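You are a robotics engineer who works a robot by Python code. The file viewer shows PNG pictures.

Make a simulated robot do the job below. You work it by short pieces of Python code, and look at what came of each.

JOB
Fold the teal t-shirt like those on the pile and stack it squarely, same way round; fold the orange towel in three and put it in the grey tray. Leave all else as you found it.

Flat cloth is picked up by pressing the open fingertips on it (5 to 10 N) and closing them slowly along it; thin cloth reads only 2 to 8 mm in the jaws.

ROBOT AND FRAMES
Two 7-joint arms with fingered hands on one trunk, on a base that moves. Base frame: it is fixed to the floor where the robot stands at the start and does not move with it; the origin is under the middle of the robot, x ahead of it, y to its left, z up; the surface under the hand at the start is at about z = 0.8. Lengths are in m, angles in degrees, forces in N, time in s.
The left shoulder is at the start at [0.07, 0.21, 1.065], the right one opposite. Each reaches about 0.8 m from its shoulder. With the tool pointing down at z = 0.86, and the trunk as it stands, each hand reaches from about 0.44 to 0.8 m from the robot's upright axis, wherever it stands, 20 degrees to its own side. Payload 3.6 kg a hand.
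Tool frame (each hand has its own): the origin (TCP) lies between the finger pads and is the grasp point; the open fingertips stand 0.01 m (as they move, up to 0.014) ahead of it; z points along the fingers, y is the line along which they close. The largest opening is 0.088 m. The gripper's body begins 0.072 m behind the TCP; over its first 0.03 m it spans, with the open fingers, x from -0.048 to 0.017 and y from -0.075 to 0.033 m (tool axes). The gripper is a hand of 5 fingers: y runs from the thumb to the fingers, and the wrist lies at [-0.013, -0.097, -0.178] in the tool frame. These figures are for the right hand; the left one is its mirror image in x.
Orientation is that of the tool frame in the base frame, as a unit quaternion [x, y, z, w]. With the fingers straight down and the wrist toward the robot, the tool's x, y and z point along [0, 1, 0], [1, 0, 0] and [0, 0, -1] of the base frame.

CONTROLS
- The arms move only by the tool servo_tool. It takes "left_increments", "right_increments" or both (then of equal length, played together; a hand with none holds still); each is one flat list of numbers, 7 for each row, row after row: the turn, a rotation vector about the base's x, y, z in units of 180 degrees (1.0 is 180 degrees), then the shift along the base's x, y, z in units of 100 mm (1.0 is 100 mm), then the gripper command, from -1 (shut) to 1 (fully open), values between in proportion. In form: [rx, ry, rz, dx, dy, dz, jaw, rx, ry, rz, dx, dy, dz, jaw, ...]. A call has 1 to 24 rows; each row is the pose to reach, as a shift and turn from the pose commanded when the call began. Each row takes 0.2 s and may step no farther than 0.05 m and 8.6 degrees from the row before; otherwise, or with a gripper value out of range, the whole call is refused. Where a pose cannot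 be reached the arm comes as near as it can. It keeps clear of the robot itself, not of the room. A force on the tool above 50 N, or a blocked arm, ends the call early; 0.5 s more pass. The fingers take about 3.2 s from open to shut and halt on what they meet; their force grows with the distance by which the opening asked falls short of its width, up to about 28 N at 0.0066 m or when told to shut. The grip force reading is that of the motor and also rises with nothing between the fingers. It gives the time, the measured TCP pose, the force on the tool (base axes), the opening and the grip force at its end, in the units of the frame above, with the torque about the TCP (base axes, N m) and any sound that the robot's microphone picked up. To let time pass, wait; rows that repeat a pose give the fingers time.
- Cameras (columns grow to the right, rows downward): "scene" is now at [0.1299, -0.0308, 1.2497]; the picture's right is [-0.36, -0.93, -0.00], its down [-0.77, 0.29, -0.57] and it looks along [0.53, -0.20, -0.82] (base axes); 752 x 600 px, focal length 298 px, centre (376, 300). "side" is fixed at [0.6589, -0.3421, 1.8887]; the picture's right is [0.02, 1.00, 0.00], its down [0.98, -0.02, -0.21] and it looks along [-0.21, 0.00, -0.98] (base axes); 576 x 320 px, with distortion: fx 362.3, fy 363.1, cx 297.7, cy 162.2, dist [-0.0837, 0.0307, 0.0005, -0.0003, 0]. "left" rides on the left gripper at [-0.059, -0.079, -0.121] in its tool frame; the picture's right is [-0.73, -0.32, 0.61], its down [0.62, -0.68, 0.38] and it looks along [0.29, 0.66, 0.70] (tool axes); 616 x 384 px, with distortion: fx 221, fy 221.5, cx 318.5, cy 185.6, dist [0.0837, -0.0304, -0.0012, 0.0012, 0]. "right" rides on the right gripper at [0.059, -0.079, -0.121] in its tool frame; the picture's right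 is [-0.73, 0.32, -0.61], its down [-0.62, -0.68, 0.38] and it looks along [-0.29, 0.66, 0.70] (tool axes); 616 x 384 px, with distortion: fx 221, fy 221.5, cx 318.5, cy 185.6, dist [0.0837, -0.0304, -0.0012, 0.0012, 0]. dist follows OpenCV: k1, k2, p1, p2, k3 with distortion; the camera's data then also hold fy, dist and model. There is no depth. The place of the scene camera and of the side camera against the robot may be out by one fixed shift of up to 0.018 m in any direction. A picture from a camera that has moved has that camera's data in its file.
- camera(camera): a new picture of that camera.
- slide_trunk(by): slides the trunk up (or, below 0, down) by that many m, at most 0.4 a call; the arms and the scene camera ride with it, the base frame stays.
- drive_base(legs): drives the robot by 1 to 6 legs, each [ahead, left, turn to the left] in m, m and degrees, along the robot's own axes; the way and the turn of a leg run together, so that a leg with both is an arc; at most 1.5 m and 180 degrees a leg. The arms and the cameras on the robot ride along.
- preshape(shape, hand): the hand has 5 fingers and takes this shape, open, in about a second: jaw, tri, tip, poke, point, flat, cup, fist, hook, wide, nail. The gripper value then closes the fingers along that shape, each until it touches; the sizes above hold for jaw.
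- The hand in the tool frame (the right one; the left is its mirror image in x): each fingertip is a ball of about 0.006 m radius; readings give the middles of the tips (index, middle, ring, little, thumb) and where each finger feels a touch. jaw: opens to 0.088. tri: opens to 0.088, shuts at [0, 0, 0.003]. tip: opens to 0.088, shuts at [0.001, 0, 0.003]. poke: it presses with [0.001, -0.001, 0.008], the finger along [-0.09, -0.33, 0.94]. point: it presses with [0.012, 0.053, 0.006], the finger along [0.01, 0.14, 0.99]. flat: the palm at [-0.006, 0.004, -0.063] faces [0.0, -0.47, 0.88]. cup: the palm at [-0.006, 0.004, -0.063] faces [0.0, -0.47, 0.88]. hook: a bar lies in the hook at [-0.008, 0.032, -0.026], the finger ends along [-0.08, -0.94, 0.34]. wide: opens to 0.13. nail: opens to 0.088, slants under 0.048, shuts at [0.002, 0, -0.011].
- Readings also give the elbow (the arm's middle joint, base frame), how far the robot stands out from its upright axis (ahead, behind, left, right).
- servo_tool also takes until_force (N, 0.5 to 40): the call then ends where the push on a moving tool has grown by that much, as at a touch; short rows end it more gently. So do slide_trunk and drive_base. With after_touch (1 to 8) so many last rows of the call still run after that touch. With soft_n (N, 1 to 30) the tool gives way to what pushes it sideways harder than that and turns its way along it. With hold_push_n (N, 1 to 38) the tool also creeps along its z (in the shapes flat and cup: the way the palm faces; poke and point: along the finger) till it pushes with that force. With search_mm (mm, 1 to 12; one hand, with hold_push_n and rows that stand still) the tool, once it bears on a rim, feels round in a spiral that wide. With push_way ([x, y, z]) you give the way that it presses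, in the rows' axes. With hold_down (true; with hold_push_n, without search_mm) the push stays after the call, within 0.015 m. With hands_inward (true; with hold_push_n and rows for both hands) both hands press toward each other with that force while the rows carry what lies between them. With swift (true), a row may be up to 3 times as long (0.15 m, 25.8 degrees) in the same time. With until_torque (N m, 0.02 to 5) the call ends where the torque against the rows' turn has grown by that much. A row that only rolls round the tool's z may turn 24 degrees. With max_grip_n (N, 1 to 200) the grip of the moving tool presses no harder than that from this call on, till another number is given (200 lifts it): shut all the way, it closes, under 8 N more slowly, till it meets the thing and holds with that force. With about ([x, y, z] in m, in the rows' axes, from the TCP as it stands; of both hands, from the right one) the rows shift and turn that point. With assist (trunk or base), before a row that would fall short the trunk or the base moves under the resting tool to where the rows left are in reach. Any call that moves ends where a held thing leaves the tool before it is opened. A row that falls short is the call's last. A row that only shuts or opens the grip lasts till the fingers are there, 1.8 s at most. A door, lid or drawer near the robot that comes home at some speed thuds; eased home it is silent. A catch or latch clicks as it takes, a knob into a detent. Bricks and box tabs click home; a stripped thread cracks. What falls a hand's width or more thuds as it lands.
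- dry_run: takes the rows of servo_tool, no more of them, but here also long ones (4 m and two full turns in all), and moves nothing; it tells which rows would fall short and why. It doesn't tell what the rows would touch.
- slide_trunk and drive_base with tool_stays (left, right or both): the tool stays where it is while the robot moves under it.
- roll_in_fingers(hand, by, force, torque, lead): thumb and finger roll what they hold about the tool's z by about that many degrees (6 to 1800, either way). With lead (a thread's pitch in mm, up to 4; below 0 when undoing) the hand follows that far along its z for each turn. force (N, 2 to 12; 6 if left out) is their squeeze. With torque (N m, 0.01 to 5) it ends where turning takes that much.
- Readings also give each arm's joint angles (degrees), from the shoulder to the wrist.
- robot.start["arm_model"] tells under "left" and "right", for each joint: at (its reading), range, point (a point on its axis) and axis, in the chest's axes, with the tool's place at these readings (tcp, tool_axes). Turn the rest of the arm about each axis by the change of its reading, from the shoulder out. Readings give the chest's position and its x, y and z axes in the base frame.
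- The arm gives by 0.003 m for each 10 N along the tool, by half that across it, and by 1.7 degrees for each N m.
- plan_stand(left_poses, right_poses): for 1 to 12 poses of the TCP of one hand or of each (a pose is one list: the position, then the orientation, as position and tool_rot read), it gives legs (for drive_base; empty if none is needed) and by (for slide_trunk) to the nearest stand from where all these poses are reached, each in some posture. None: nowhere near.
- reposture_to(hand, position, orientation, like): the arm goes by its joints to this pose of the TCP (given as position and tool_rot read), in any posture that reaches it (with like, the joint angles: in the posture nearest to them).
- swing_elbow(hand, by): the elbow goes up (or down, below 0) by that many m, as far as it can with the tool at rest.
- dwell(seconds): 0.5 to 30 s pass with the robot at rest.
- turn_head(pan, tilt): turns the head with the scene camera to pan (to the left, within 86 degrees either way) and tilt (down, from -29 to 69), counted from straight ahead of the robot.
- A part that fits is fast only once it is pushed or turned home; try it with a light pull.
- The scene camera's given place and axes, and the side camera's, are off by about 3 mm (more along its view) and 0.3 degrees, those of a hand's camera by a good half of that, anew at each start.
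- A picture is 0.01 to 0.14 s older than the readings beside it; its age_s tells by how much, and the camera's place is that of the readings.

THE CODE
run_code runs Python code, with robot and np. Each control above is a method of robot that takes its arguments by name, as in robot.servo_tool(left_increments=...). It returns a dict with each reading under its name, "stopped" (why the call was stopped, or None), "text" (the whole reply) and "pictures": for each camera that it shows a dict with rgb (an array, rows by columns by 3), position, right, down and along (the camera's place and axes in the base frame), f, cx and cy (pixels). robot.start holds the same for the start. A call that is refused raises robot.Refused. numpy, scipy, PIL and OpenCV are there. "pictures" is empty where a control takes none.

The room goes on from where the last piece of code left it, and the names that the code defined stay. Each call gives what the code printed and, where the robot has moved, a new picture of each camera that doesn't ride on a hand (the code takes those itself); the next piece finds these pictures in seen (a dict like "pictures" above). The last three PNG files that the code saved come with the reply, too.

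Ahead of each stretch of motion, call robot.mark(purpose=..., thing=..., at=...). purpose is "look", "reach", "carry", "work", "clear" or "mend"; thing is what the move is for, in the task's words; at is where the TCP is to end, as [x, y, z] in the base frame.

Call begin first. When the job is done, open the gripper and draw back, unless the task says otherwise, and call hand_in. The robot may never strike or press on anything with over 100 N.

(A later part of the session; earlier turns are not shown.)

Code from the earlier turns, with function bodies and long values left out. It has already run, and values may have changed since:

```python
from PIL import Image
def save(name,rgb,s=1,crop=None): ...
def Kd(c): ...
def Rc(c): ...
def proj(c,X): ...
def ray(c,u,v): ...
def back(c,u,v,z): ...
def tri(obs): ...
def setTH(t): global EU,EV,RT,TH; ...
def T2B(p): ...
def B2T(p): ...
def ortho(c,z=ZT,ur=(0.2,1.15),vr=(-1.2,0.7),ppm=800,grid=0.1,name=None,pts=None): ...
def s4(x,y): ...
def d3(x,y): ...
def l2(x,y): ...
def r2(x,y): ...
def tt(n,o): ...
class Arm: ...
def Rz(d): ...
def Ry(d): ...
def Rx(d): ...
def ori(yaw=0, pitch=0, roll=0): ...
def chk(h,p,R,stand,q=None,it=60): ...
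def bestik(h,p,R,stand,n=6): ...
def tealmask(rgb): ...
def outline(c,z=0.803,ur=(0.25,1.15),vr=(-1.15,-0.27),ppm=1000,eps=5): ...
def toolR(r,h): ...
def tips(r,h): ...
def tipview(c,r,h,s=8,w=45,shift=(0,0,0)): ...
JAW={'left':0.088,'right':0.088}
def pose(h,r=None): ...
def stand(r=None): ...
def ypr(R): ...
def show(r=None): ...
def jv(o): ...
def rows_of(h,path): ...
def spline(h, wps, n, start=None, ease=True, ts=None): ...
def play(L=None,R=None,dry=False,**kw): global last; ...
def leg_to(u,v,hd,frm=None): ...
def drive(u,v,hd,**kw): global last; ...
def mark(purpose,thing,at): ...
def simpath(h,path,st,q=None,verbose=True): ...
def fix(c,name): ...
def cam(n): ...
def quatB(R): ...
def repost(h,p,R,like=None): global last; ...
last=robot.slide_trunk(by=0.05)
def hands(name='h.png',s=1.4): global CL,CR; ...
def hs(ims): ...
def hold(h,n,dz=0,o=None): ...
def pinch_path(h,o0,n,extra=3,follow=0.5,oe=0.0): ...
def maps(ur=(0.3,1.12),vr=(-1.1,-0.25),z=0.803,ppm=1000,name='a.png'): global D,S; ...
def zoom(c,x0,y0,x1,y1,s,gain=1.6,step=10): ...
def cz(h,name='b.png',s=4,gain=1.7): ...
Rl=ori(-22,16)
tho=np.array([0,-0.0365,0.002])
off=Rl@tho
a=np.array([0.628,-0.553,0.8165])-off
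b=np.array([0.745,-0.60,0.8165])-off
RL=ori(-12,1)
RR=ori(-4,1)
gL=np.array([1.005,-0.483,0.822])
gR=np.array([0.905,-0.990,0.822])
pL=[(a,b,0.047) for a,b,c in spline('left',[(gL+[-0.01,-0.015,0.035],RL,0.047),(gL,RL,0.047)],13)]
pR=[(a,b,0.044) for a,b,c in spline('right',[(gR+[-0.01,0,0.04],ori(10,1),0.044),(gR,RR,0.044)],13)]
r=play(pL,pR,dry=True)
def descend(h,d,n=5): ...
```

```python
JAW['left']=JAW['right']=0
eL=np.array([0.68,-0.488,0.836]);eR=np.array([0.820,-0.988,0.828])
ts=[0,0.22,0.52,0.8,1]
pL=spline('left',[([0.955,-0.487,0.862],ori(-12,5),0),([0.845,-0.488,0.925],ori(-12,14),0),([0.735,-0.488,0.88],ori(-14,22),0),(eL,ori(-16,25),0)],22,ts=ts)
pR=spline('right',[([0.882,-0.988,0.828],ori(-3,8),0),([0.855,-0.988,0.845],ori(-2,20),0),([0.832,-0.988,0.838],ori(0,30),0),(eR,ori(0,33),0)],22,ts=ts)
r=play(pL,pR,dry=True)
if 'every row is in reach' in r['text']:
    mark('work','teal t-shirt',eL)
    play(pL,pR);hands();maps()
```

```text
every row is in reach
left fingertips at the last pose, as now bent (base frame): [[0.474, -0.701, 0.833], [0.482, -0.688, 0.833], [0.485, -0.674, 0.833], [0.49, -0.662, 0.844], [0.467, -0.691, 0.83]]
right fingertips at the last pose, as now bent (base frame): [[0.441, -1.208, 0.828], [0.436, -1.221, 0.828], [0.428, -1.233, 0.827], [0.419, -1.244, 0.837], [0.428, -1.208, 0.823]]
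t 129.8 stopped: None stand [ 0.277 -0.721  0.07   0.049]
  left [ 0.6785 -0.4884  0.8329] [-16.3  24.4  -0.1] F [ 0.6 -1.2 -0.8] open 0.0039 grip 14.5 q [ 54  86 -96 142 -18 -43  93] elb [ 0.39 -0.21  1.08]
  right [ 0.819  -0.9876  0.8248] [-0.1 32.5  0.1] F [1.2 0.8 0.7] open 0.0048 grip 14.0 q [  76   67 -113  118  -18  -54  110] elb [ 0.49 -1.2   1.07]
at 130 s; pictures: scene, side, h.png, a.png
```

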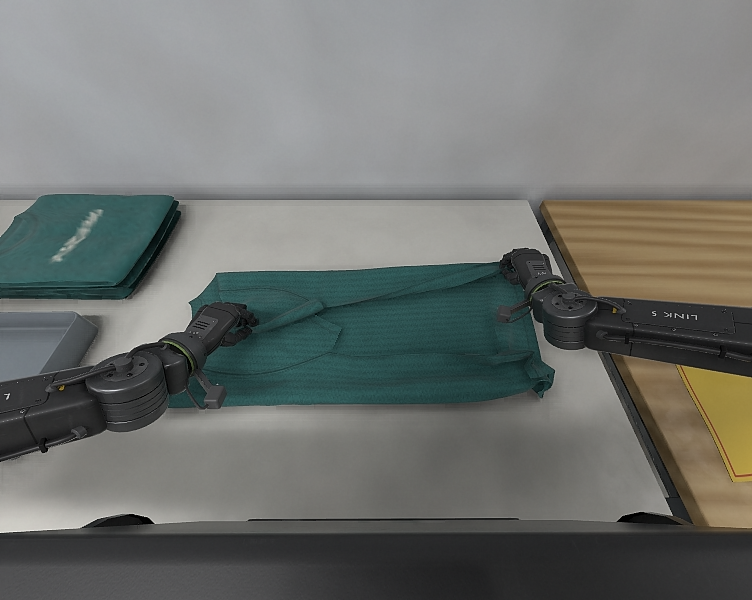

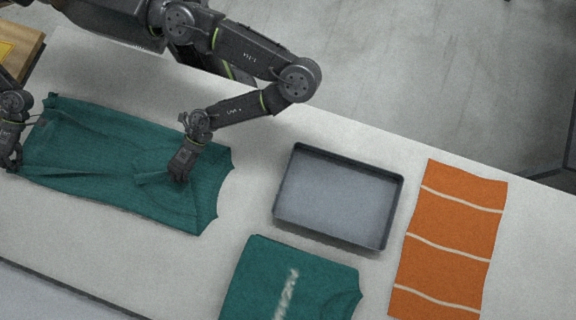

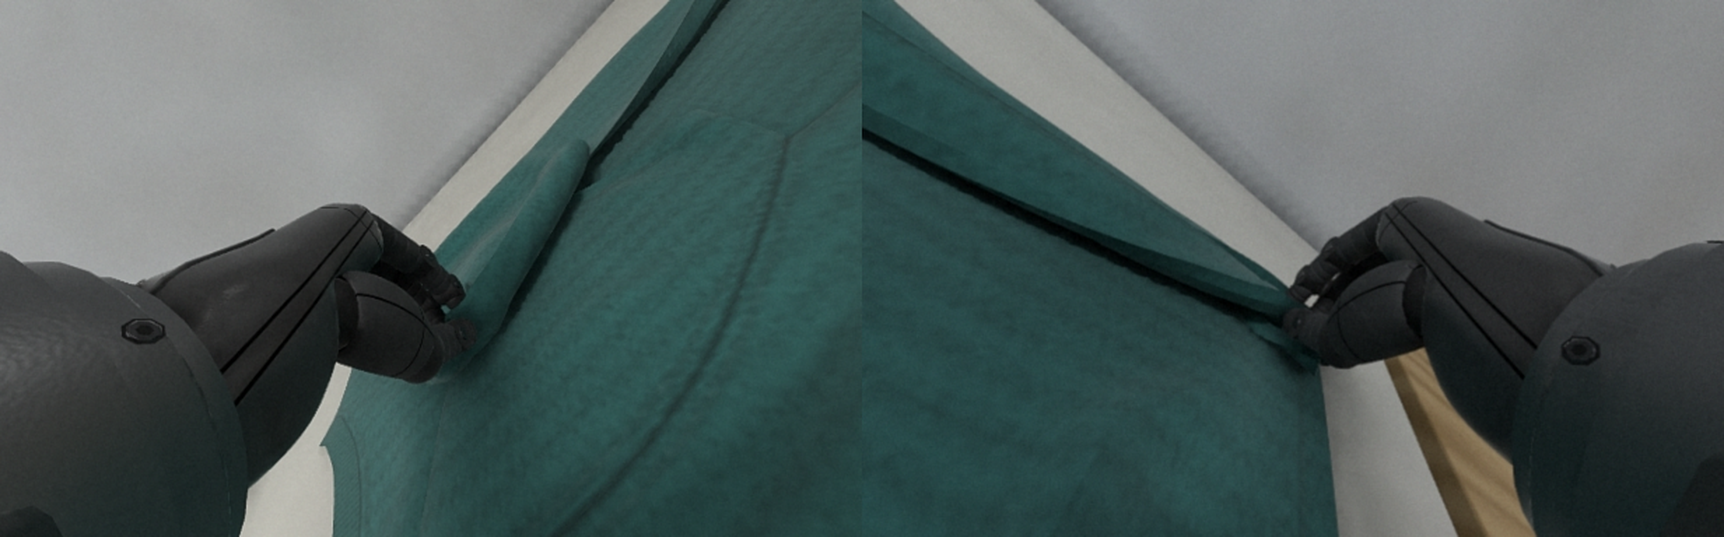

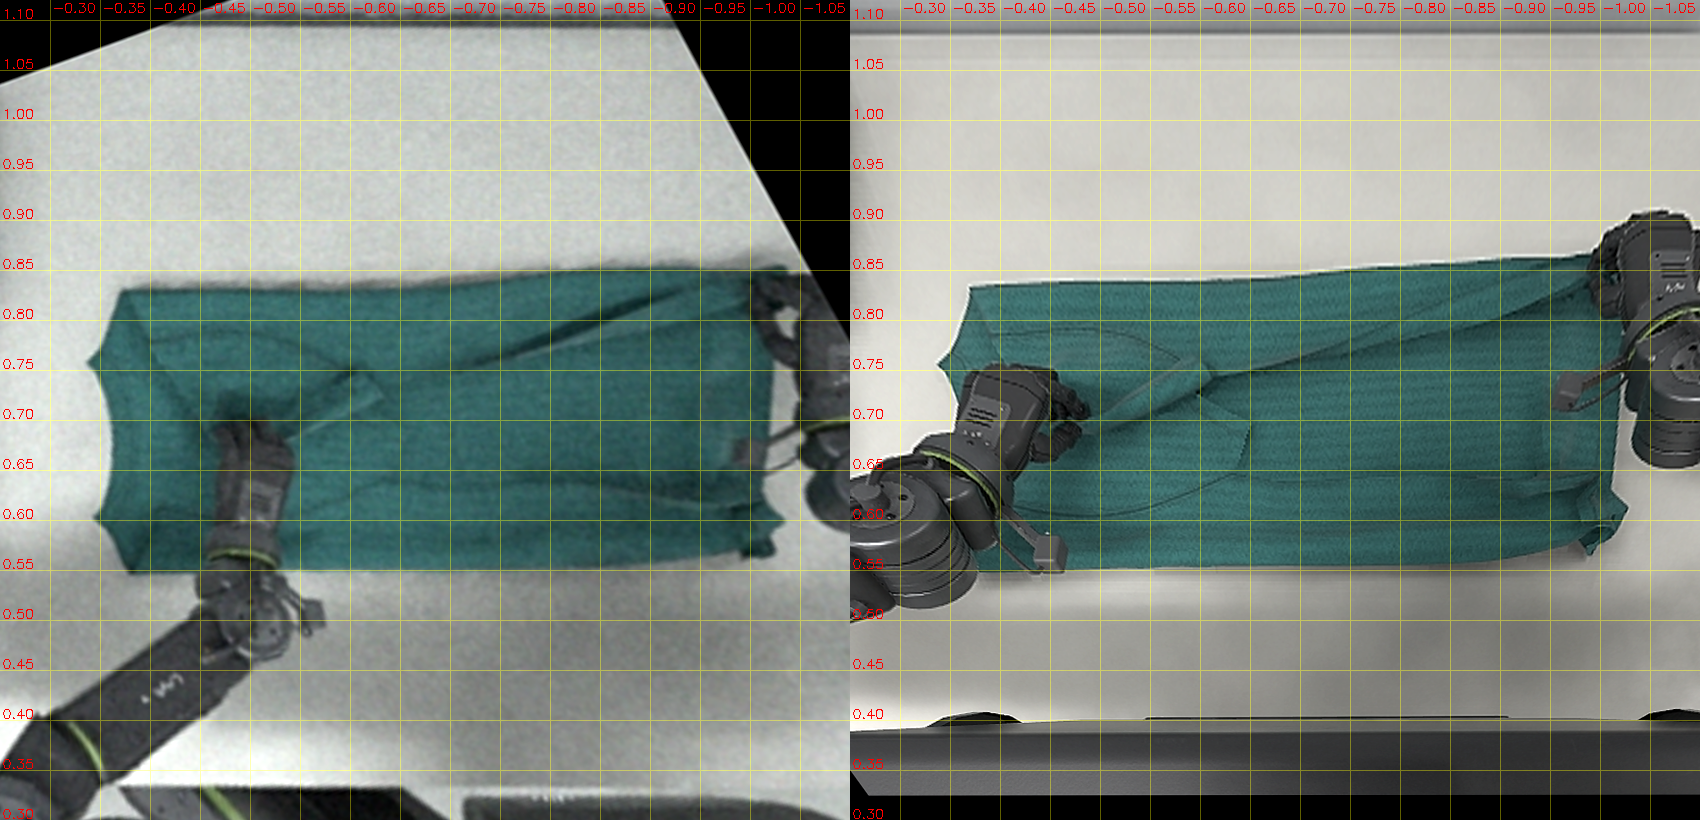

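```python
fo=np.array([0,0.036,0.003])   # fingertips at opening 0.06
def at(tip,R,o=fo): return np.array(tip)-R@o
RLs=ori(25,-12);RLs=ori(-10,-12);RRs=ori(3,-12)
pl,Rl=pose('left');pr,Rr=pose('right')
pR=spline('right',[([0.803,-0.988,0.828],ori(0,33),0)],3);pL=[(pl,Rl,0)]*3
pR+=[(pR[-1][0],pR[-1][1],0.06)]*3;pL+=[(pl,Rl,0.06)]*3
aR=at([0.838,-0.975,0.8155],RRs);aL=at([0.752,-0.525,0.819],RLs)
pR+=spline('right',[((pR[-1][0]+aR)/2+[0,0,0.012],ori(1,10),0.06),(aR,RRs,0.06)],10,start=pR[-1])
pL+=spline('left',[((pl+aL)/2+[0,0,0.018],ori(-13,6),0.06),(aL,RLs,0.06)],10,start=pL[-1])
mark('work','teal t-shirt',aL)
r=play(pL,pR,dry=True)
play(pL,pR);maps();hands()
```

```text
every row is in reach
left fingertips at the last pose, as now bent (base frame): [[0.5, -0.743, 0.824], [0.506, -0.728, 0.826], [0.51, -0.715, 0.828], [0.52, -0.706, 0.839], [0.493, -0.733, 0.828]]
right fingertips at the last pose, as now bent (base frame): [[0.43, -1.191, 0.819], [0.425, -1.206, 0.82], [0.416, -1.217, 0.824], [0.416, -1.229, 0.834], [0.418, -1.192, 0.825]]
t 134.6 stopped: None stand [ 0.277 -0.721  0.07   0.049]
  left [ 0.7179 -0.5185  0.8294] [ -9.8 -11.8  -0.1] F [-0.4  0.9  1. ] open 0.0594 grip 0.2 q [ 76  63 -93 126  54 -68  60] elb [ 0.51 -0.25  1.07]
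  right [ 0.8035 -0.9774  0.8257] [  2.8 -11.8  -0.2] F [-0.  -0.8 -0.2] open 0.0584 grip 0.1 q [  98   56 -118  105   66  -52   56] elb [ 0.54 -1.17  1.13]
at 135 s; pictures: scene, side, a.png, h.png
```

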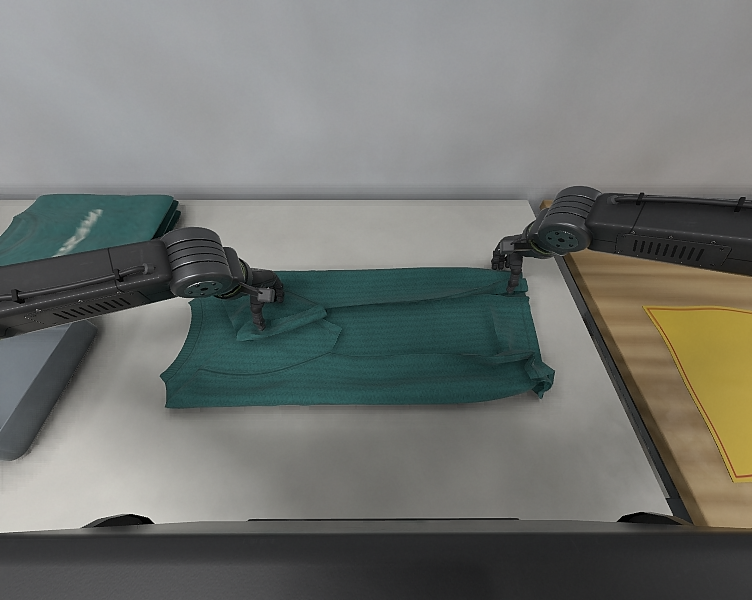

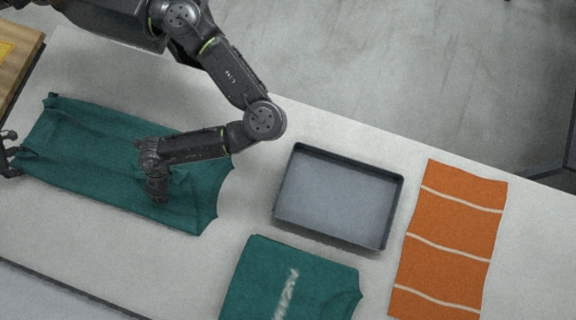

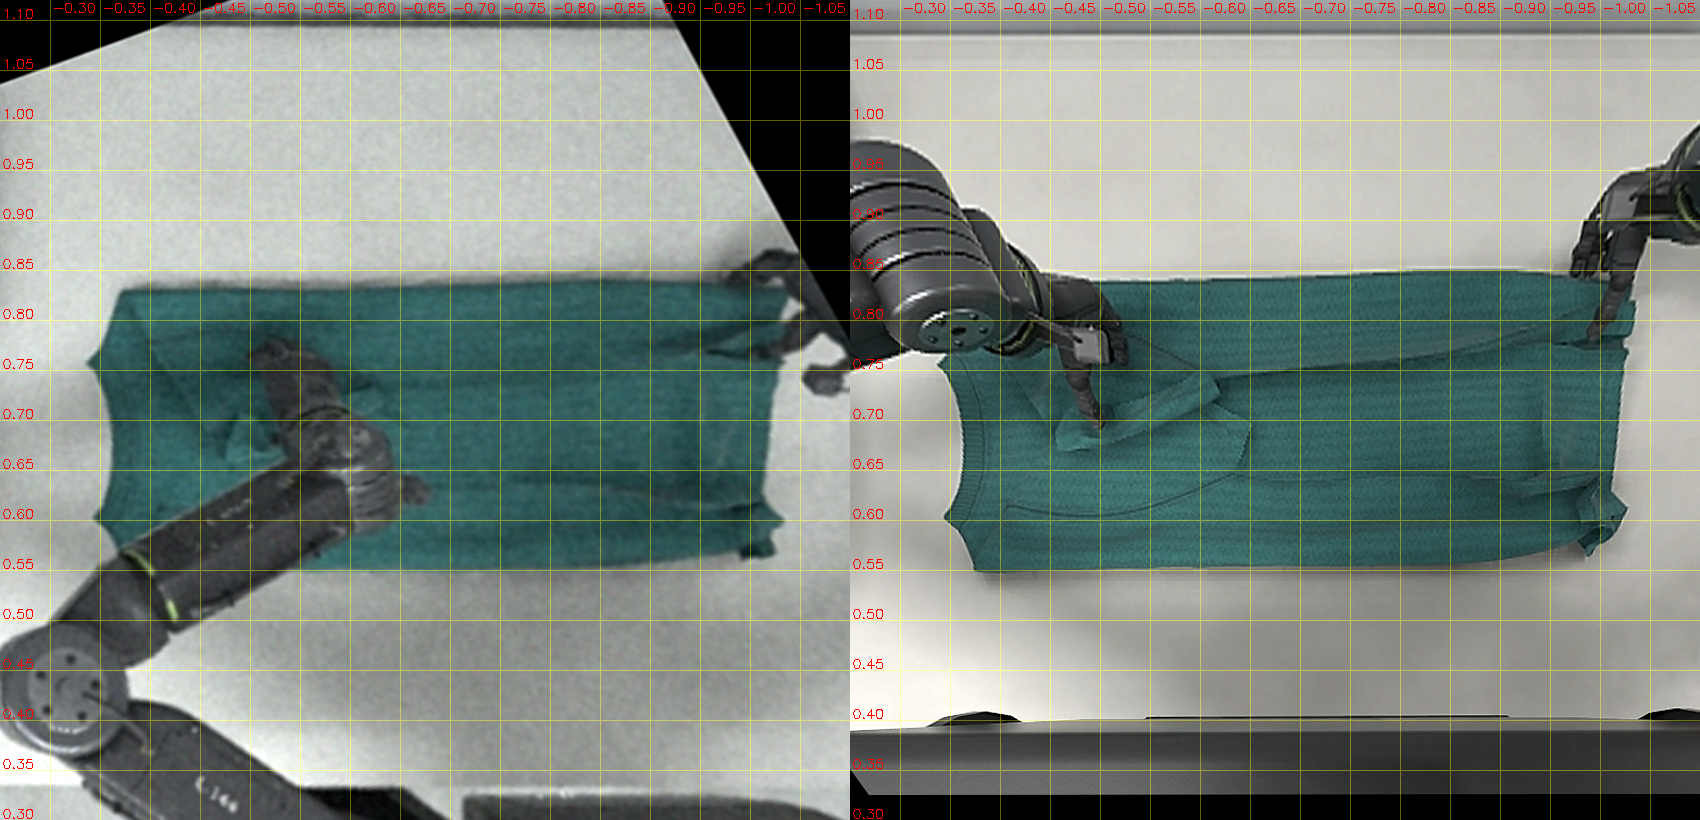

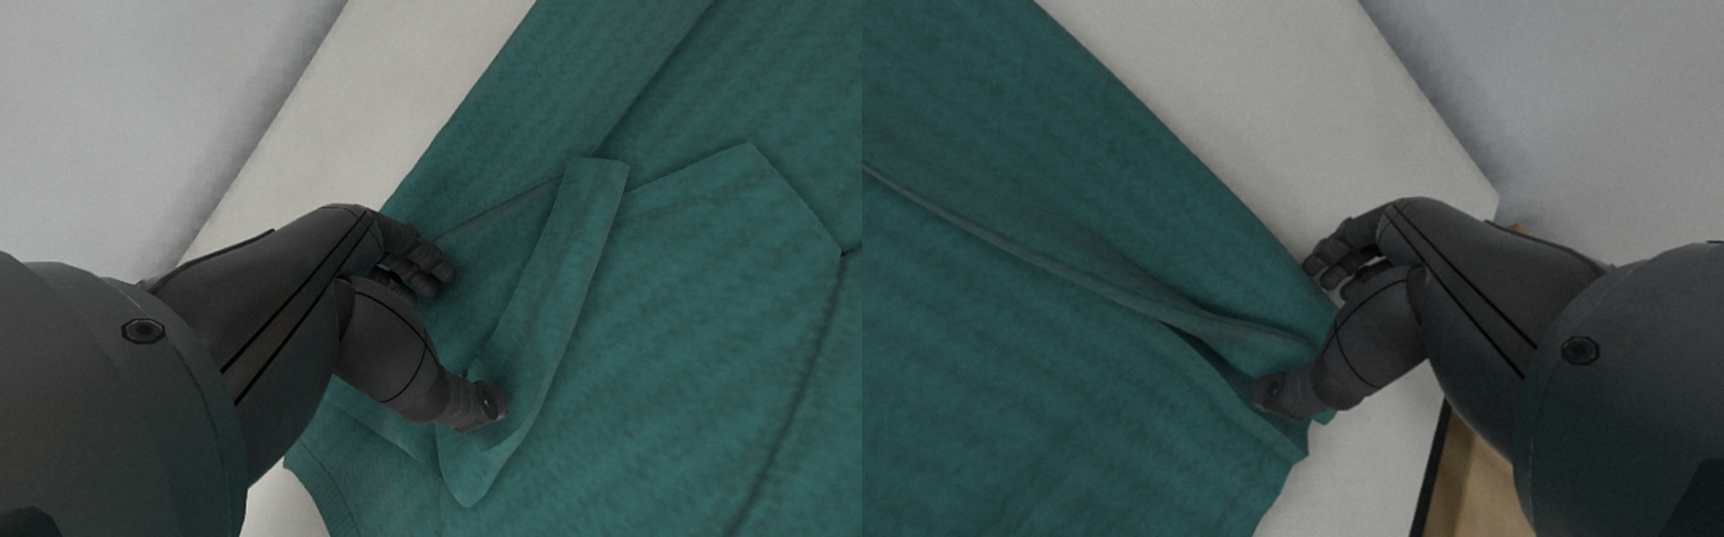

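```python
mark('work','teal t-shirt',at([0.62,-0.555,0.819],RLs))
pL=spline('left',[(at([0.735,-0.52,0.820],RLs),RLs,0.06),(at([0.69,-0.525,0.8195],RLs),RLs,0.06),(at([0.612,-0.545,0.8185],RLs),RLs,0.06)],16,ease=False)
pR=spline('right',[(at([0.835,-0.977,0.823],RRs),RRs,0.06),(at([0.813,-0.982,0.8175],RRs),RRs,0.06),(at([0.78,-0.982,0.8155],RRs),RRs,0.06),(at([0.725,-0.982,0.8145],RRs),RRs,0.06)],16,ease=False)
pL+=spline('left',[(pL[-1][0]+[-0.003,0,0.045],ori(-15,-8),0.06)],4,start=pL[-1],ease=False)
pR+=spline('right',[(pR[-1][0]+[-0.01,0,0.045],ori(8,-8),0.06)],4,start=pR[-1],ease=False)
r=play(pL,pR,dry=True)
if 'every row is in reach' in r['text']:
    play(pL,pR);maps();hands()
```

```text
left hand would fall short: row 11, 12, 13, 14, 15, 16, 17, 18, 19, 20 (row 11: joint 4 at its end (1 is at the shoulder); short by 0.005 m and 0.0 degrees; the last pose is in reach with the trunk moved by 0.15 m; with assist the robot looks for a place from which the rows are in reach)
left fingertips at the last pose, as now bent (base frame): [[0.381, -0.728, 0.864], [0.389, -0.717, 0.864], [0.397, -0.706, 0.868], [0.408, -0.697, 0.879], [0.326, -0.683, 0.876]]
right fingertips at the last pose, as now bent (base frame): [[0.337, -1.16, 0.861], [0.334, -1.174, 0.862], [0.332, -1.188, 0.864], [0.333, -1.201, 0.875], [0.266, -1.15, 0.873]]
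at 135 s; pictures: scene, side
```

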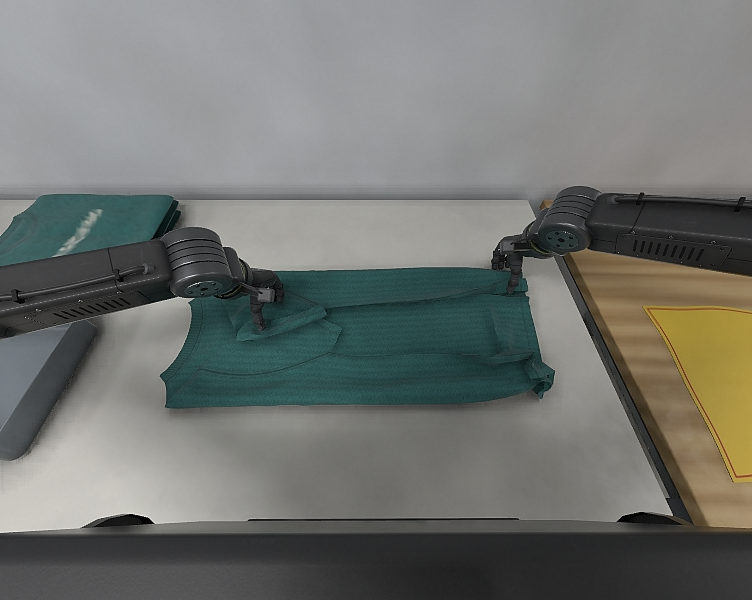

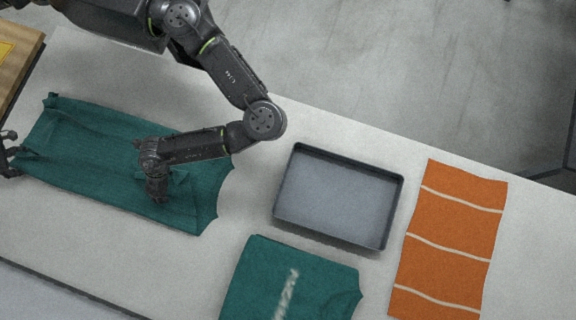

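```python
def emul(path,st):
    # poses wanted from stand st, expressed for the present stand
    s0=stand();out=[]
    for i,(p,R,o) in enumerate(path):
        s=st[i] if isinstance(st,list) else st
        pc=Rz(-s[2])@(np.array(p)-[s[0],s[1],s[3]]);Rr=Rz(s0[2]-s[2])@R
        out.append((Rz(s0[2])@pc+[s0[0],s0[1],s0[3]],Rr,o))
    return out
def dry(L=None,R=None):
    a={}
    if L is not None:a['left_increments']=rows_of('left',L)
    if R is not None:a['right_increments']=rows_of('right',R)
    t=robot.dry_run(**a)['text'];return '\n'.join(l for l in t.split('\n') if 'fingertips' not in l)
s0=stand()
for tz in (0.05,0.12,0.15):
  for yaw,pit in ((-10,-12),(-10,-22),(-40,-15),(20,-15)):
    R=ori(yaw,pit)
    path=[(at(t,R),R,0.06) for t in ([0.735,-0.52,0.82],[0.68,-0.525,0.8195],[0.65,-0.535,0.819],[0.635,-0.54,0.819],[0.62,-0.545,0.8185])]
    print(tz,yaw,pit,dry(emul(path,(s0[0],s0[1],s0[2],tz)))[:150])
```

```text
0.05 -10 -12 left hand would fall short: row 3, 4, 5 (row 3: joint 4 at its end (1 is at the shoulder); short by 0.01 m and 0.0 degrees; the last pose is in reach 
0.05 -10 -22 left hand would fall short: row 5 (row 5: joint 4 at its end (1 is at the shoulder); short by 0.009 m and 0.0 degrees; the last pose is in reach with 
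0.05 -40 -15 left hand would fall short: row 5 (row 5: joint 4 at its end (1 is at the shoulder); short by 0.006 m and 0.0 degrees; the last pose is in reach with 
0.05 20 -15 left hand would fall short: row 4, 5 (row 4: joint 4, 6 at its end (1 is at the shoulder); short by 0.016 m and 0.0 degrees; the last pose is in reach
0.12 -10 -12 every row is in reach
0.12 -10 -22 every row is in reach
0.12 -40 -15 every row is in reach
0.12 20 -15 every row is in reach
0.15 -10 -12 every row is in reach
0.15 -10 -22 every row is in reach
0.15 -40 -15 every row is in reach
0.15 20 -15 every row is in reach
at 135 s; pictures: scene, side
```

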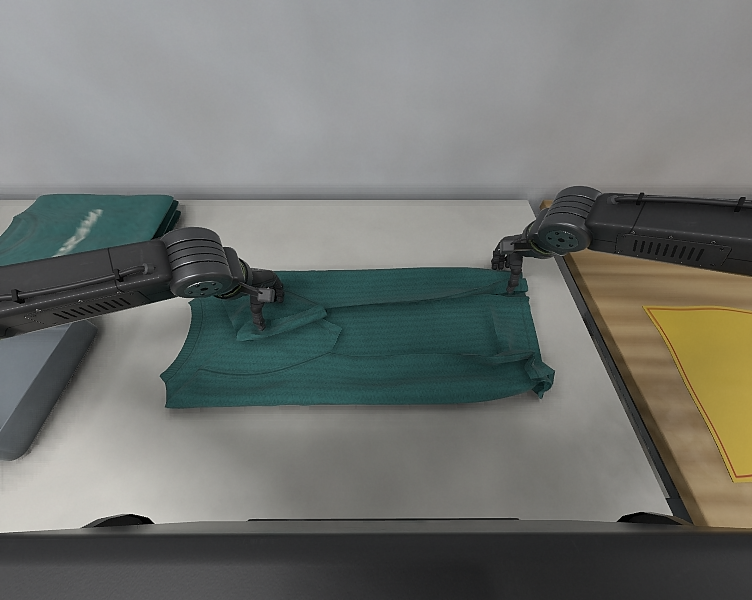

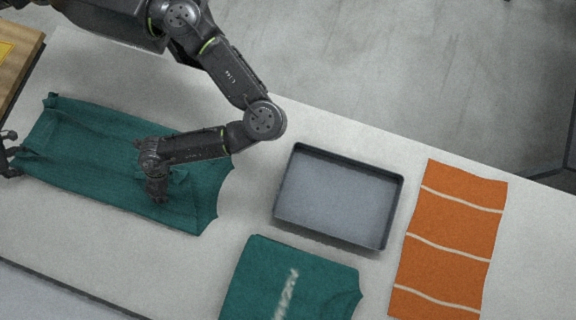

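```python
R1=ori(-14,-15);R2=ori(-22,-20);R3=ori(-30,-23)
pL=spline('left',[(at([0.735,-0.52,0.820],R1),R1,0.06),(at([0.69,-0.525,0.8195],R2),R2,0.06),(at([0.615,-0.545,0.8185],R3),R3,0.06)],16,ease=False)
pR=spline('right',[(at([0.835,-0.977,0.823],RRs),RRs,0.06),(at([0.813,-0.982,0.8175],RRs),RRs,0.06),(at([0.78,-0.982,0.8155],RRs),RRs,0.06),(at([0.725,-0.982,0.8145],RRs),RRs,0.06)],16,ease=False)
pL+=spline('left',[(pL[-1][0]+[0.045,-0.02,0.06],ori(-35,-15),0.06)],5,start=pL[-1],ease=False)
pL[16]=(pL[15][0]+[0.003,0,0.014],pL[16][1],0.06);pL[17]=(pL[15][0]+[0.012,-0.004,0.028],pL[17][1],0.06)
pR+=spline('right',[(pR[-1][0]+[-0.01,0,0.055],ori(10,-8),0.06)],5,start=pR[-1],ease=False)
t=dry(pL,pR);print(t)
if 'every row is in reach' in t:
    mark('work','teal t-shirt',pL[15][0])
    play(pL,pR);maps();hands()
```

```text
left hand would fall short: row 17, 18 (row 17: joint 4 at its end (1 is at the shoulder); short by 0.008 m and 1.0 degrees; another posture of the arm reaches the last pose; with assist the robot looks for a place from which the rows are in reach)
at 135 s; pictures: scene, side
```

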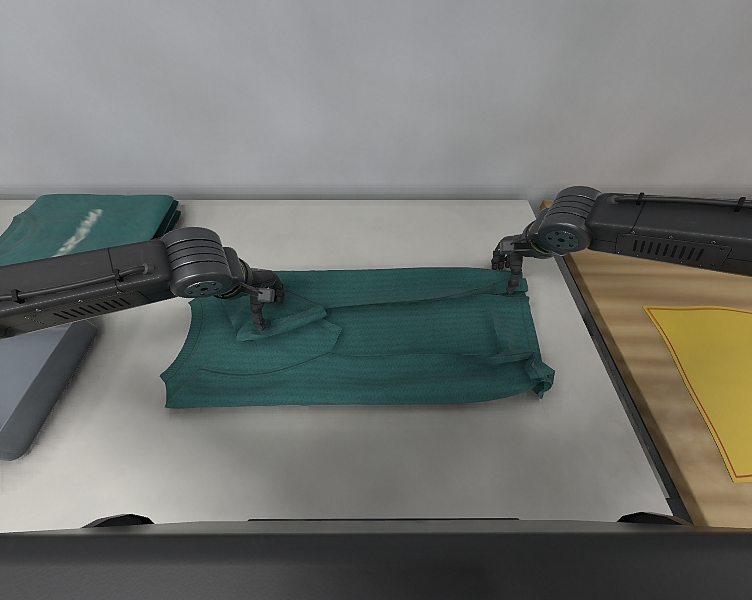

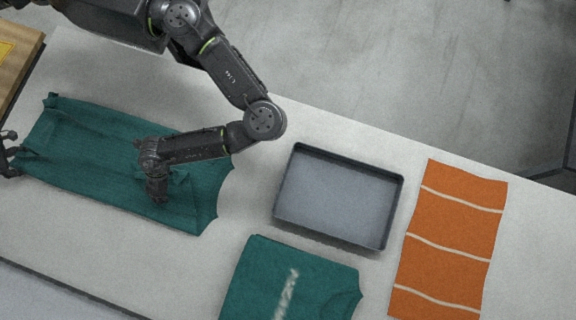

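```python
mark('work','teal t-shirt',pL[15][0])
play(pL[:16],pR[:16])
mark('clear','teal t-shirt',pL[15][0]+[0,0,0.08])
last=robot.slide_trunk(by=0.08);show();maps();hands()
```

```text
t 138.4 stopped: None stand [ 0.277 -0.721  0.07   0.051]
  left [ 0.5881 -0.5289  0.8346] [-30.  -22.7   0.3] F [-0.3  0.3  0.5] open 0.0595 grip 0.1 q [ 77  69 -97 144  61 -73  48] elb [ 0.48 -0.23  1.08]
  right [ 0.6911 -0.9838  0.8251] [  3.1 -12.1  -0.2] F [ 0.9 -0.5  0.1] open 0.0585 grip 0.1 q [ 100   72 -122  130   54  -58   66] elb [ 0.46 -1.22  1.12]
t 140.0 stopped: None stand [ 0.277 -0.721  0.07   0.129]
  left [ 0.5882 -0.5293  0.9147] [-30.2 -22.8   0.1] F [-0.7  0.4  0.5] open 0.0595 grip 0.0 q [ 78  69 -97 144  62 -73  48] elb [ 0.48 -0.23  1.16]
  right [ 0.6907 -0.9839  0.9044] [  3.1 -12.1  -0.2] F [ 0.3 -0.2 -1. ] open 0.0585 grip 0.0 q [ 101   72 -123  130   54  -58   66] elb [ 0.46 -1.22  1.2 ]
at 140 s; pictures: scene, side, a.png, h.png
```

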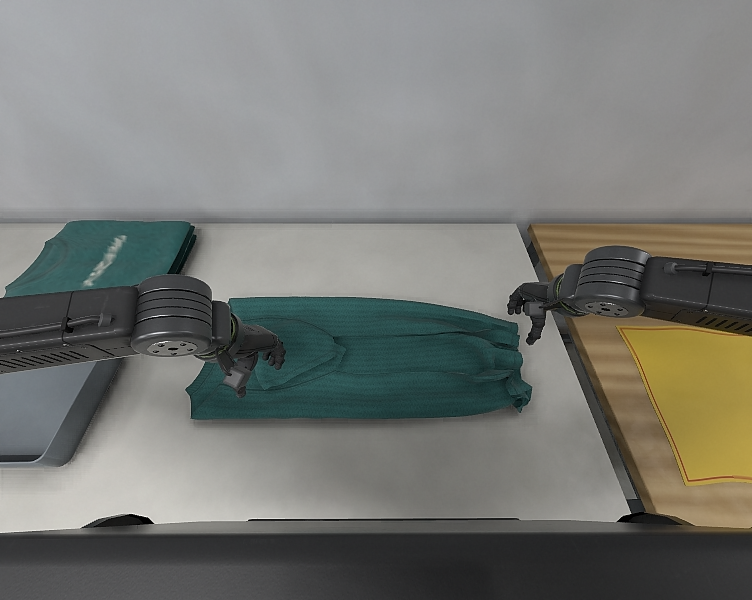

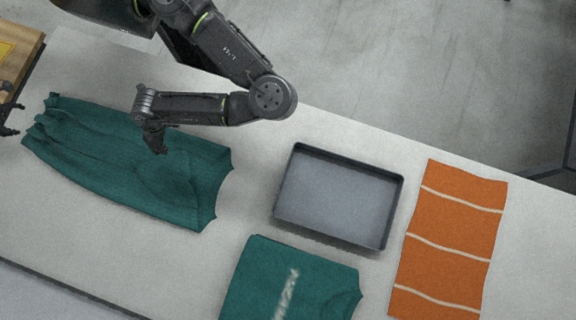

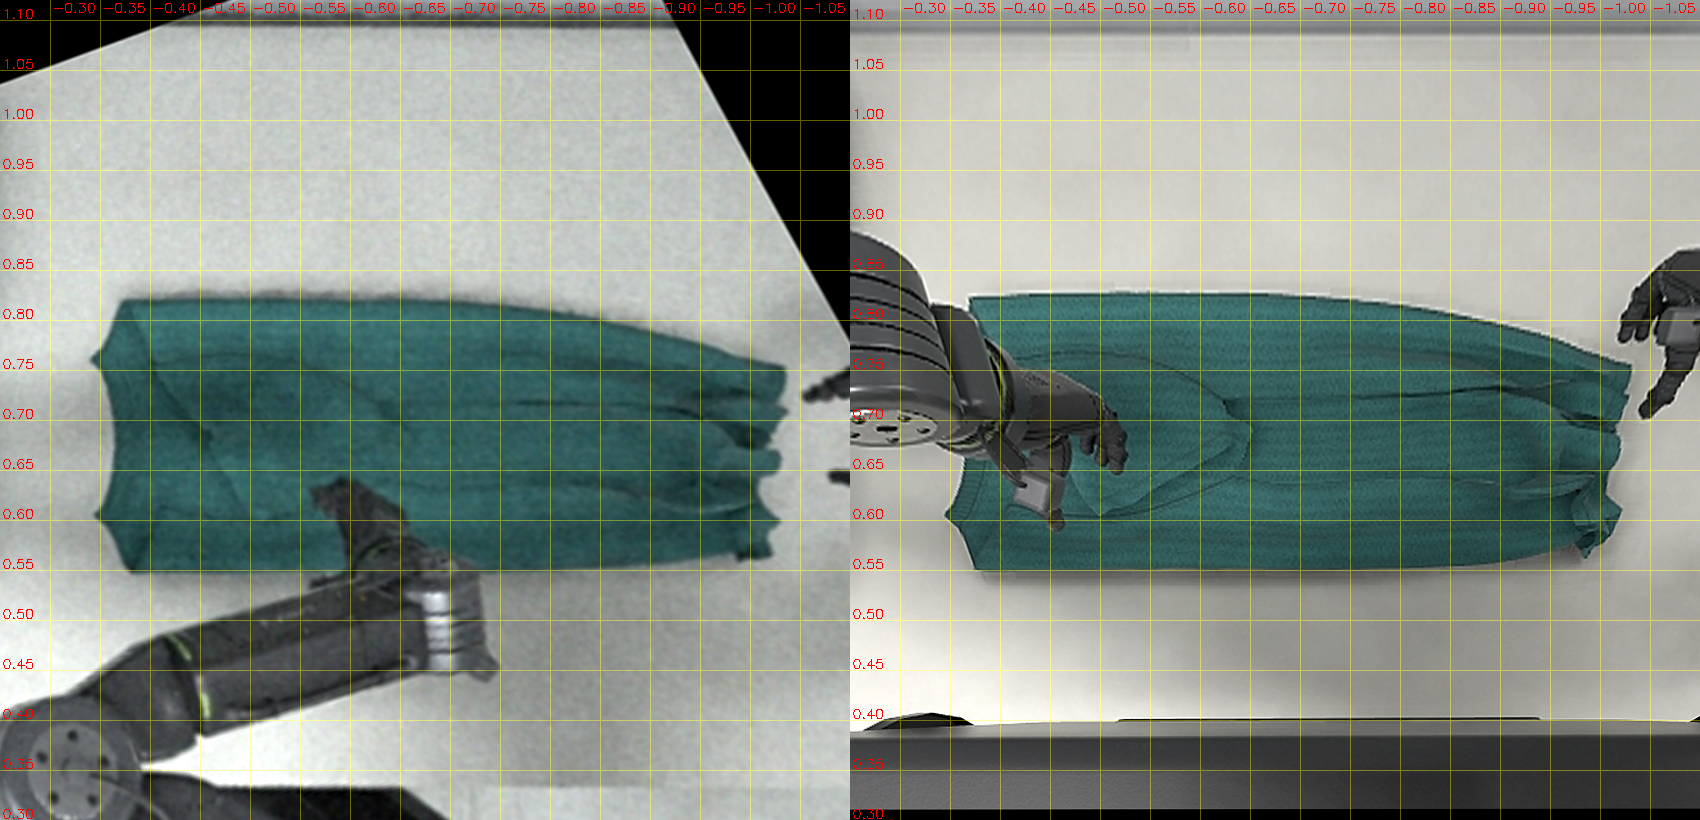

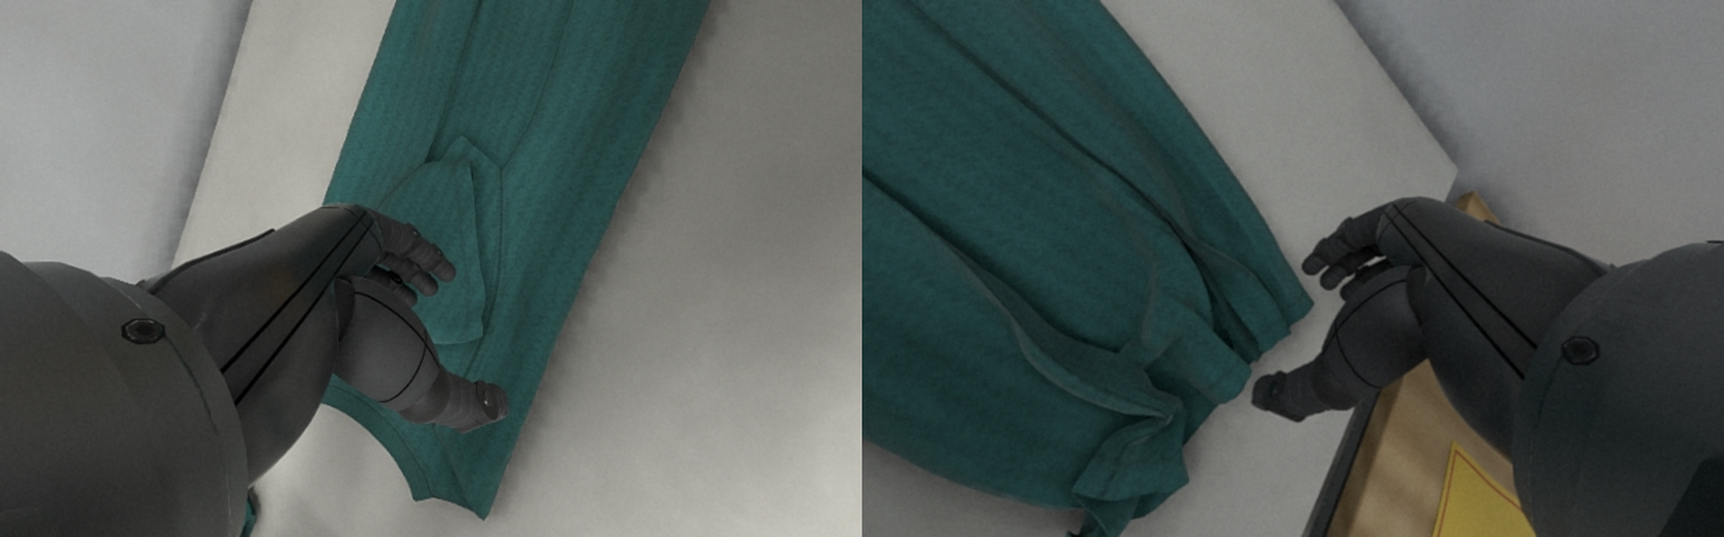

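```python
def P_(p,R): return (np.array(p,float),R,0.03)
def short(t): 
    import re
    return ' | '.join(re.sub(r';.*','',l).replace('hand would fall short:','').replace('(1 is at the shoulder)','') for l in t.split('\n'))
s0=stand()
cfL=[P_((0.728,-0.995,0.86),ori(-75)),P_((0.728,-0.995,0.811),ori(-75)),P_((0.79,-0.93,0.88),ori(-78,5)),P_((0.81,-0.78,1.02),ori(-82,10)),P_((0.80,-0.62,1.02),ori(-85,18)),P_((0.795,-0.52,0.93),ori(-85,25)),P_((0.795,-0.435,0.84),ori(-85,28))]
cfR=[P_((0.58,-0.98,0.86),ori(80)),P_((0.58,-0.98,0.811),ori(80)),P_((0.575,-0.92,0.88),ori(80,-3)),P_((0.575,-0.77,1.02),ori(80,-8)),P_((0.575,-0.61,1.02),ori(80,-12)),P_((0.575,-0.51,0.93),ori(80,-18)),P_((0.575,-0.425,0.84),ori(80,-20))]
for dv in (0,0.16,0.25):
    sts=[s0]*4+[(s0[0],s0[1]+dv,s0[2],s0[3])]*3
    print('cross',dv,short(dry(emul(cfL,sts),emul(cfR,sts))))
for A in [(0.25,-0.45,-30,0.13),(0.25,-0.38,-30,0.13),(0.27,-0.5,-20,0.13),(0.27,-0.42,-20,0.13),(0.23,-0.36,-40,0.13)]:
  for yl,yr in((-115,-45),(-105,-55)):
    L=[P_((0.785,-0.672,0.9),ori(yl)),P_((0.785,-0.672,0.812),ori(yl)),P_((0.785,-0.56,0.95),ori(yl,5)),P_((0.785,-0.5,1.1),ori(yl,10))]
    R=[P_((0.585,-0.672,0.9),ori(yr)),P_((0.585,-0.672,0.812),ori(yr)),P_((0.585,-0.56,0.95),ori(yr,5)),P_((0.585,-0.5,1.1),ori(yr,10))]
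    print('pick',A,yl,yr,short(dry(emul(L,A),emul(R,A))))
```

```text
cross 0 right  row 4, 7 (row 4: joint 4 at its end 
cross 0.16 right  row 4, 5 (row 4: joint 4 at its end 
cross 0.25 right  row 4, 5, 6 (row 4: joint 4 at its end 
pick (0.25, -0.45, -30, 0.13) -115 -45 right  row 4 (row 4: the arm would meet the robot's body
pick (0.25, -0.45, -30, 0.13) -105 -55 right  row 4 (row 4: the arm would meet the robot's body
pick (0.25, -0.38, -30, 0.13) -115 -45 every row is in reach
pick (0.25, -0.38, -30, 0.13) -105 -55 every row is in reach
pick (0.27, -0.5, -20, 0.13) -115 -45 right  row 3, 4 (row 3: the arm would meet the robot's body
pick (0.27, -0.5, -20, 0.13) -105 -55 right  row 3, 4 (row 3: the arm would meet the robot's body
pick (0.27, -0.42, -20, 0.13) -115 -45 every row is in reach
pick (0.27, -0.42, -20, 0.13) -105 -55 every row is in reach
pick (0.23, -0.36, -40, 0.13) -115 -45 every row is in reach
pick (0.23, -0.36, -40, 0.13) -105 -55 every row is in reach
at 140 s; pictures: scene, side
```

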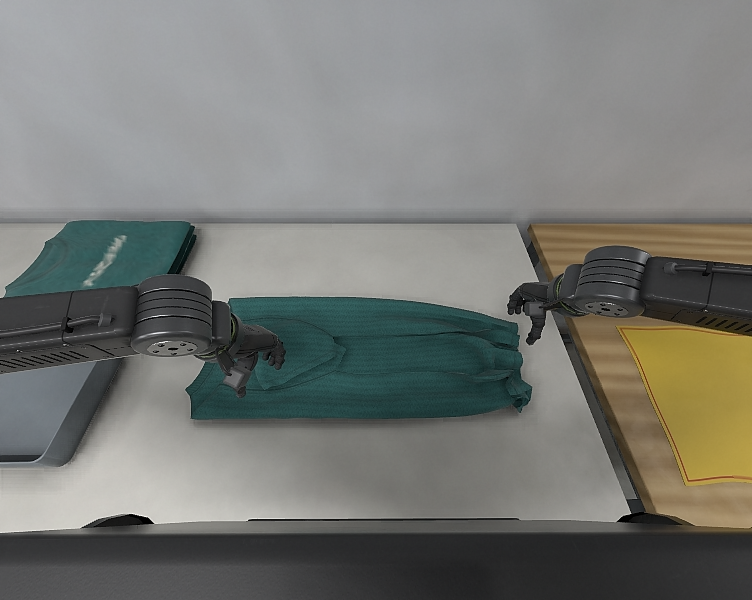

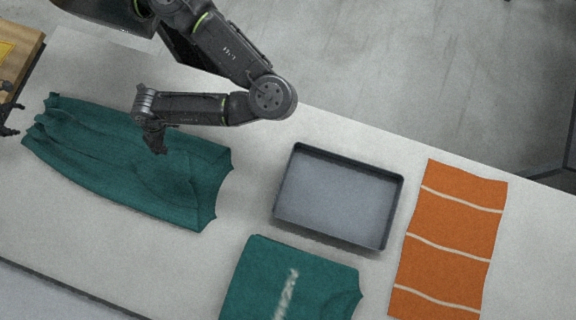

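```python
def cf(yl,yr,H=1.04):
    L=[P_((0.728,-0.995,0.86),ori(yl)),P_((0.728,-0.995,0.811),ori(yl)),P_((0.80,-0.94,0.88),ori(yl,5)),P_((0.81,-0.80,H-0.03),ori(yl-3,10)),P_((0.805,-0.69,H),ori(yl-5,14)),P_((0.80,-0.60,H-0.04),ori(yl-5,18)),P_((0.795,-0.52,0.93),ori(yl-5,25)),P_((0.795,-0.435,0.84),ori(yl-5,28))]
    R=[P_((0.58,-0.98,0.86),ori(yr)),P_((0.58,-0.98,0.811),ori(yr)),P_((0.575,-0.93,0.88),ori(yr,-3)),P_((0.575,-0.79,H-0.03),ori(yr,-8)),P_((0.575,-0.68,H),ori(yr,-10)),P_((0.575,-0.59,H-0.04),ori(yr,-12)),P_((0.575,-0.51,0.93),ori(yr,-18)),P_((0.575,-0.425,0.84),ori(yr,-20))]
    return L,R
for A in [(0.24,-0.66,-20,0.13),(0.24,-0.63,-25,0.13),(0.24,-0.66,-30,0.13),(0.22,-0.68,-20,0.13),(0.22,-0.65,-30,0.13),(0.25,-0.69,-15,0.13)]:
  for yl,yr in((-80,75),(-85,85)):
    L,R=cf(yl,yr)
    print(A,yl,yr,short(dry(emul(L,A),emul(R,A))))
```

```text
(0.24, -0.66, -20, 0.13) -80 75 right  row 8 (row 8: joint 2 at its end 
(0.24, -0.66, -20, 0.13) -85 85 right  row 8 (row 8: joint 2 at its end 
(0.24, -0.63, -25, 0.13) -80 75 right  row 8 (row 8: the arm would meet the robot's body
(0.24, -0.63, -25, 0.13) -85 85 right  row 8 (row 8: joint 2 at its end 
(0.24, -0.66, -30, 0.13) -80 75 left  row 8 (row 8: joint 3, 5 at its end  | right  row 7, 8 (row 7: joint 2 at its end 
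(0.24, -0.66, -30, 0.13) -85 85 left  row 8 (row 8: joint 3, 5 at its end  | right  row 7, 8 (row 7: joint 2 at its end 
(0.22, -0.68, -20, 0.13) -80 75 right  row 7, 8 (row 7: joint 2 at its end 
(0.22, -0.68, -20, 0.13) -85 85 right  row 7, 8 (row 7: joint 2 at its end 
(0.22, -0.65, -30, 0.13) -80 75 left  row 8 (row 8: joint 3, 5 at its end  | right  row 7, 8 (row 7: joint 2 at its end 
(0.22, -0.65, -30, 0.13) -85 85 right  row 7, 8 (row 7: joint 2 at its end 
(0.25, -0.69, -15, 0.13) -80 75 right  row 8 (row 8: the arm would meet the robot's body
(0.25, -0.69, -15, 0.13) -85 85 right  row 8 (row 8: joint 2 at its end
at 140 s; pictures: scene, side
```

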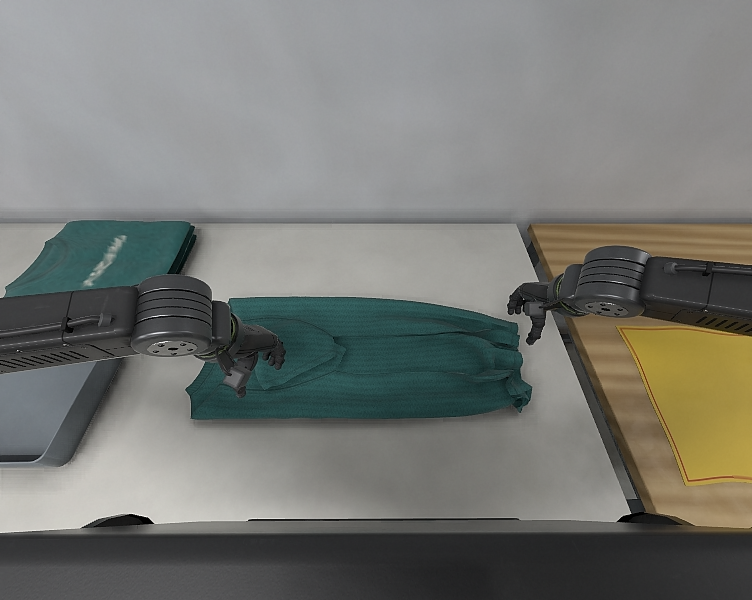

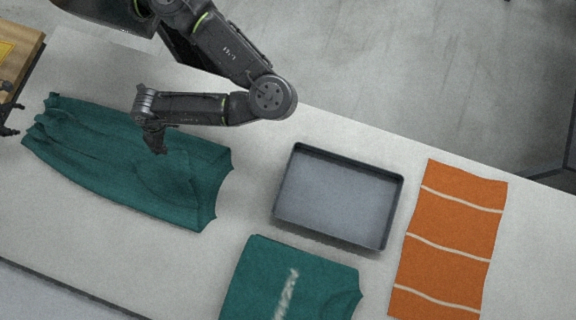

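```python
S1=(0.25,-0.68,-22,0.13);S2=(0.25,-0.42,-22,0.13)
L,R=cf(-82,80)
L=L[:3]+[P_((0.81,-0.83,0.975),ori(-85,10)),P_((0.81,-0.57,0.975),ori(-85,10))]+L[6:];R=R[:3]+[P_((0.575,-0.82,0.975),ori(80,-8)),P_((0.575,-0.56,0.975),ori(80,-8))]+R[6:]
sts=[S1]*4+[S2]*3
print(short(dry(emul(L,sts),emul(R,sts))))
def pair(C,psi,sL,sR,w=0.10,pit=(0,0),roll=(0,0)):
    n=np.array([-np.sin(np.radians(psi)),np.cos(np.radians(psi)),0]);C=np.array(C,float)
    return P_(C+w*n,Rz(psi)@Rx(roll[0])@Ry(-pit[0])@ori(-sL)),P_(C-w*n,Rz(psi)@Rx(roll[1])@Ry(-pit[1])@ori(sR))
def turnplan(B,tzH=0.28,rollR=-15,pit=0):
    A=S2;AH=A[:3]+(tzH,);BH=B[:3]+(tzH,)
    def rel(st,x,y,z): return np.r_[(Rz(st[2])@[x,y,0])[:2]+st[:2],z]
    seq=[(pair((0.685,-0.672,0.9),-90,22,42),A),(pair((0.685,-0.672,0.812),-90,22,42),A),(pair((0.69,-0.60,0.95),-90,22,42),A),(pair((0.70,-0.58,1.08),-90,25,40),A),
      (pair((0.70,-0.58,1.08+tzH-0.13),-90,25,40),AH),
      (pair(rel(A,0.53,0,1.25),-55,30,35),AH),(pair(rel(A,0.54,0,1.25),-20,35,30),AH),
      (pair(rel(B,0.54,0,1.25),B[2]+2,35,30),BH),(pair((0.88,0.08,1.25),55,45,20,roll=(0,rollR/2)),BH),
      (pair((0.905,0.15,1.20),90,50,5,roll=(0,rollR)),BH),(pair((0.905,0.0,1.06),90,50,5,pit=(pit/2,pit/2),roll=(0,rollR)),BH),(pair((0.905,0.0,1.06),90,50,5,pit=(pit/2,pit/2),roll=(0,rollR)),B),(pair((0.905,-0.2,0.875),90,50,5,pit=(pit,pit),roll=(0,rollR)),B)]
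    return [s[0][0] for s in seq],[s[0][1] for s in seq],[s[1] for s in seq]
for B in [(0.31,-0.15,15,0.13),(0.31,-0.22,15,0.13),(0.31,-0.2,25,0.13),(0.32,-0.15,5,0.13),(0.31,-0.1,15,0.13)]:
  for rr in (-20,20):
    L,R,sts=turnplan(B,rollR=rr)
    print(B,rr,short(dry(emul(L,sts),emul(R,sts))), R[-1][1][:,2].round(2))
```

```text
every row is in reach
(0.31, -0.15, 15, 0.13) -20 left  row 13 (row 13: joint 2, 6 at its end  | right  row 10, 11 (row 10: the arm is stretched [ 0.34 -0.   -0.94]
(0.31, -0.15, 15, 0.13) 20 left  row 13 (row 13: the arm would meet the other arm | right  row 10, 11, 12, 13 (row 10: the arm is stretched [-0.34  0.   -0.94]
(0.31, -0.22, 15, 0.13) -20 right  row 9, 10, 11, 12 (row 9: the arm is stretched [ 0.34 -0.   -0.94]
(0.31, -0.22, 15, 0.13) 20 right  row 9, 10, 11, 12, 13 (row 9: the arm is stretched [-0.34  0.   -0.94]
(0.31, -0.2, 25, 0.13) -20 left  row 13 (row 13: joint 2, 6 at its end  | right  row 10, 11 (row 10: the arm is stretched [ 0.34 -0.   -0.94]
(0.31, -0.2, 25, 0.13) 20 left  row 13 (row 13: the arm would meet the other arm | right  row 10, 11, 12, 13 (row 10: the arm is stretched [-0.34  0.   -0.94]
(0.32, -0.15, 5, 0.13) -20 right  row 10, 11, 12 (row 10: the arm is stretched [ 0.34 -0.   -0.94]
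(0.32, -0.15, 5, 0.13) 20 right  row 9, 10, 11, 12, 13 (row 9: the arm is stretched [-0.34  0.   -0.94]
(0.31, -0.1, 15, 0.13) -20 left  row 13 (row 13: joint 2, 6 at its end  | right  row 10, 11 (row 10: the arm is stretched [ 0.34 -0.   -0.94]
(0.31, -0.1, 15, 0.13) 20 left  row 13 (row 13: the arm would meet the other arm | right  row 10, 11, 12, 13 (row 10: the arm is stretched [-0.34  0.   -0.94]
at 140 s; pictures: scene, side
```

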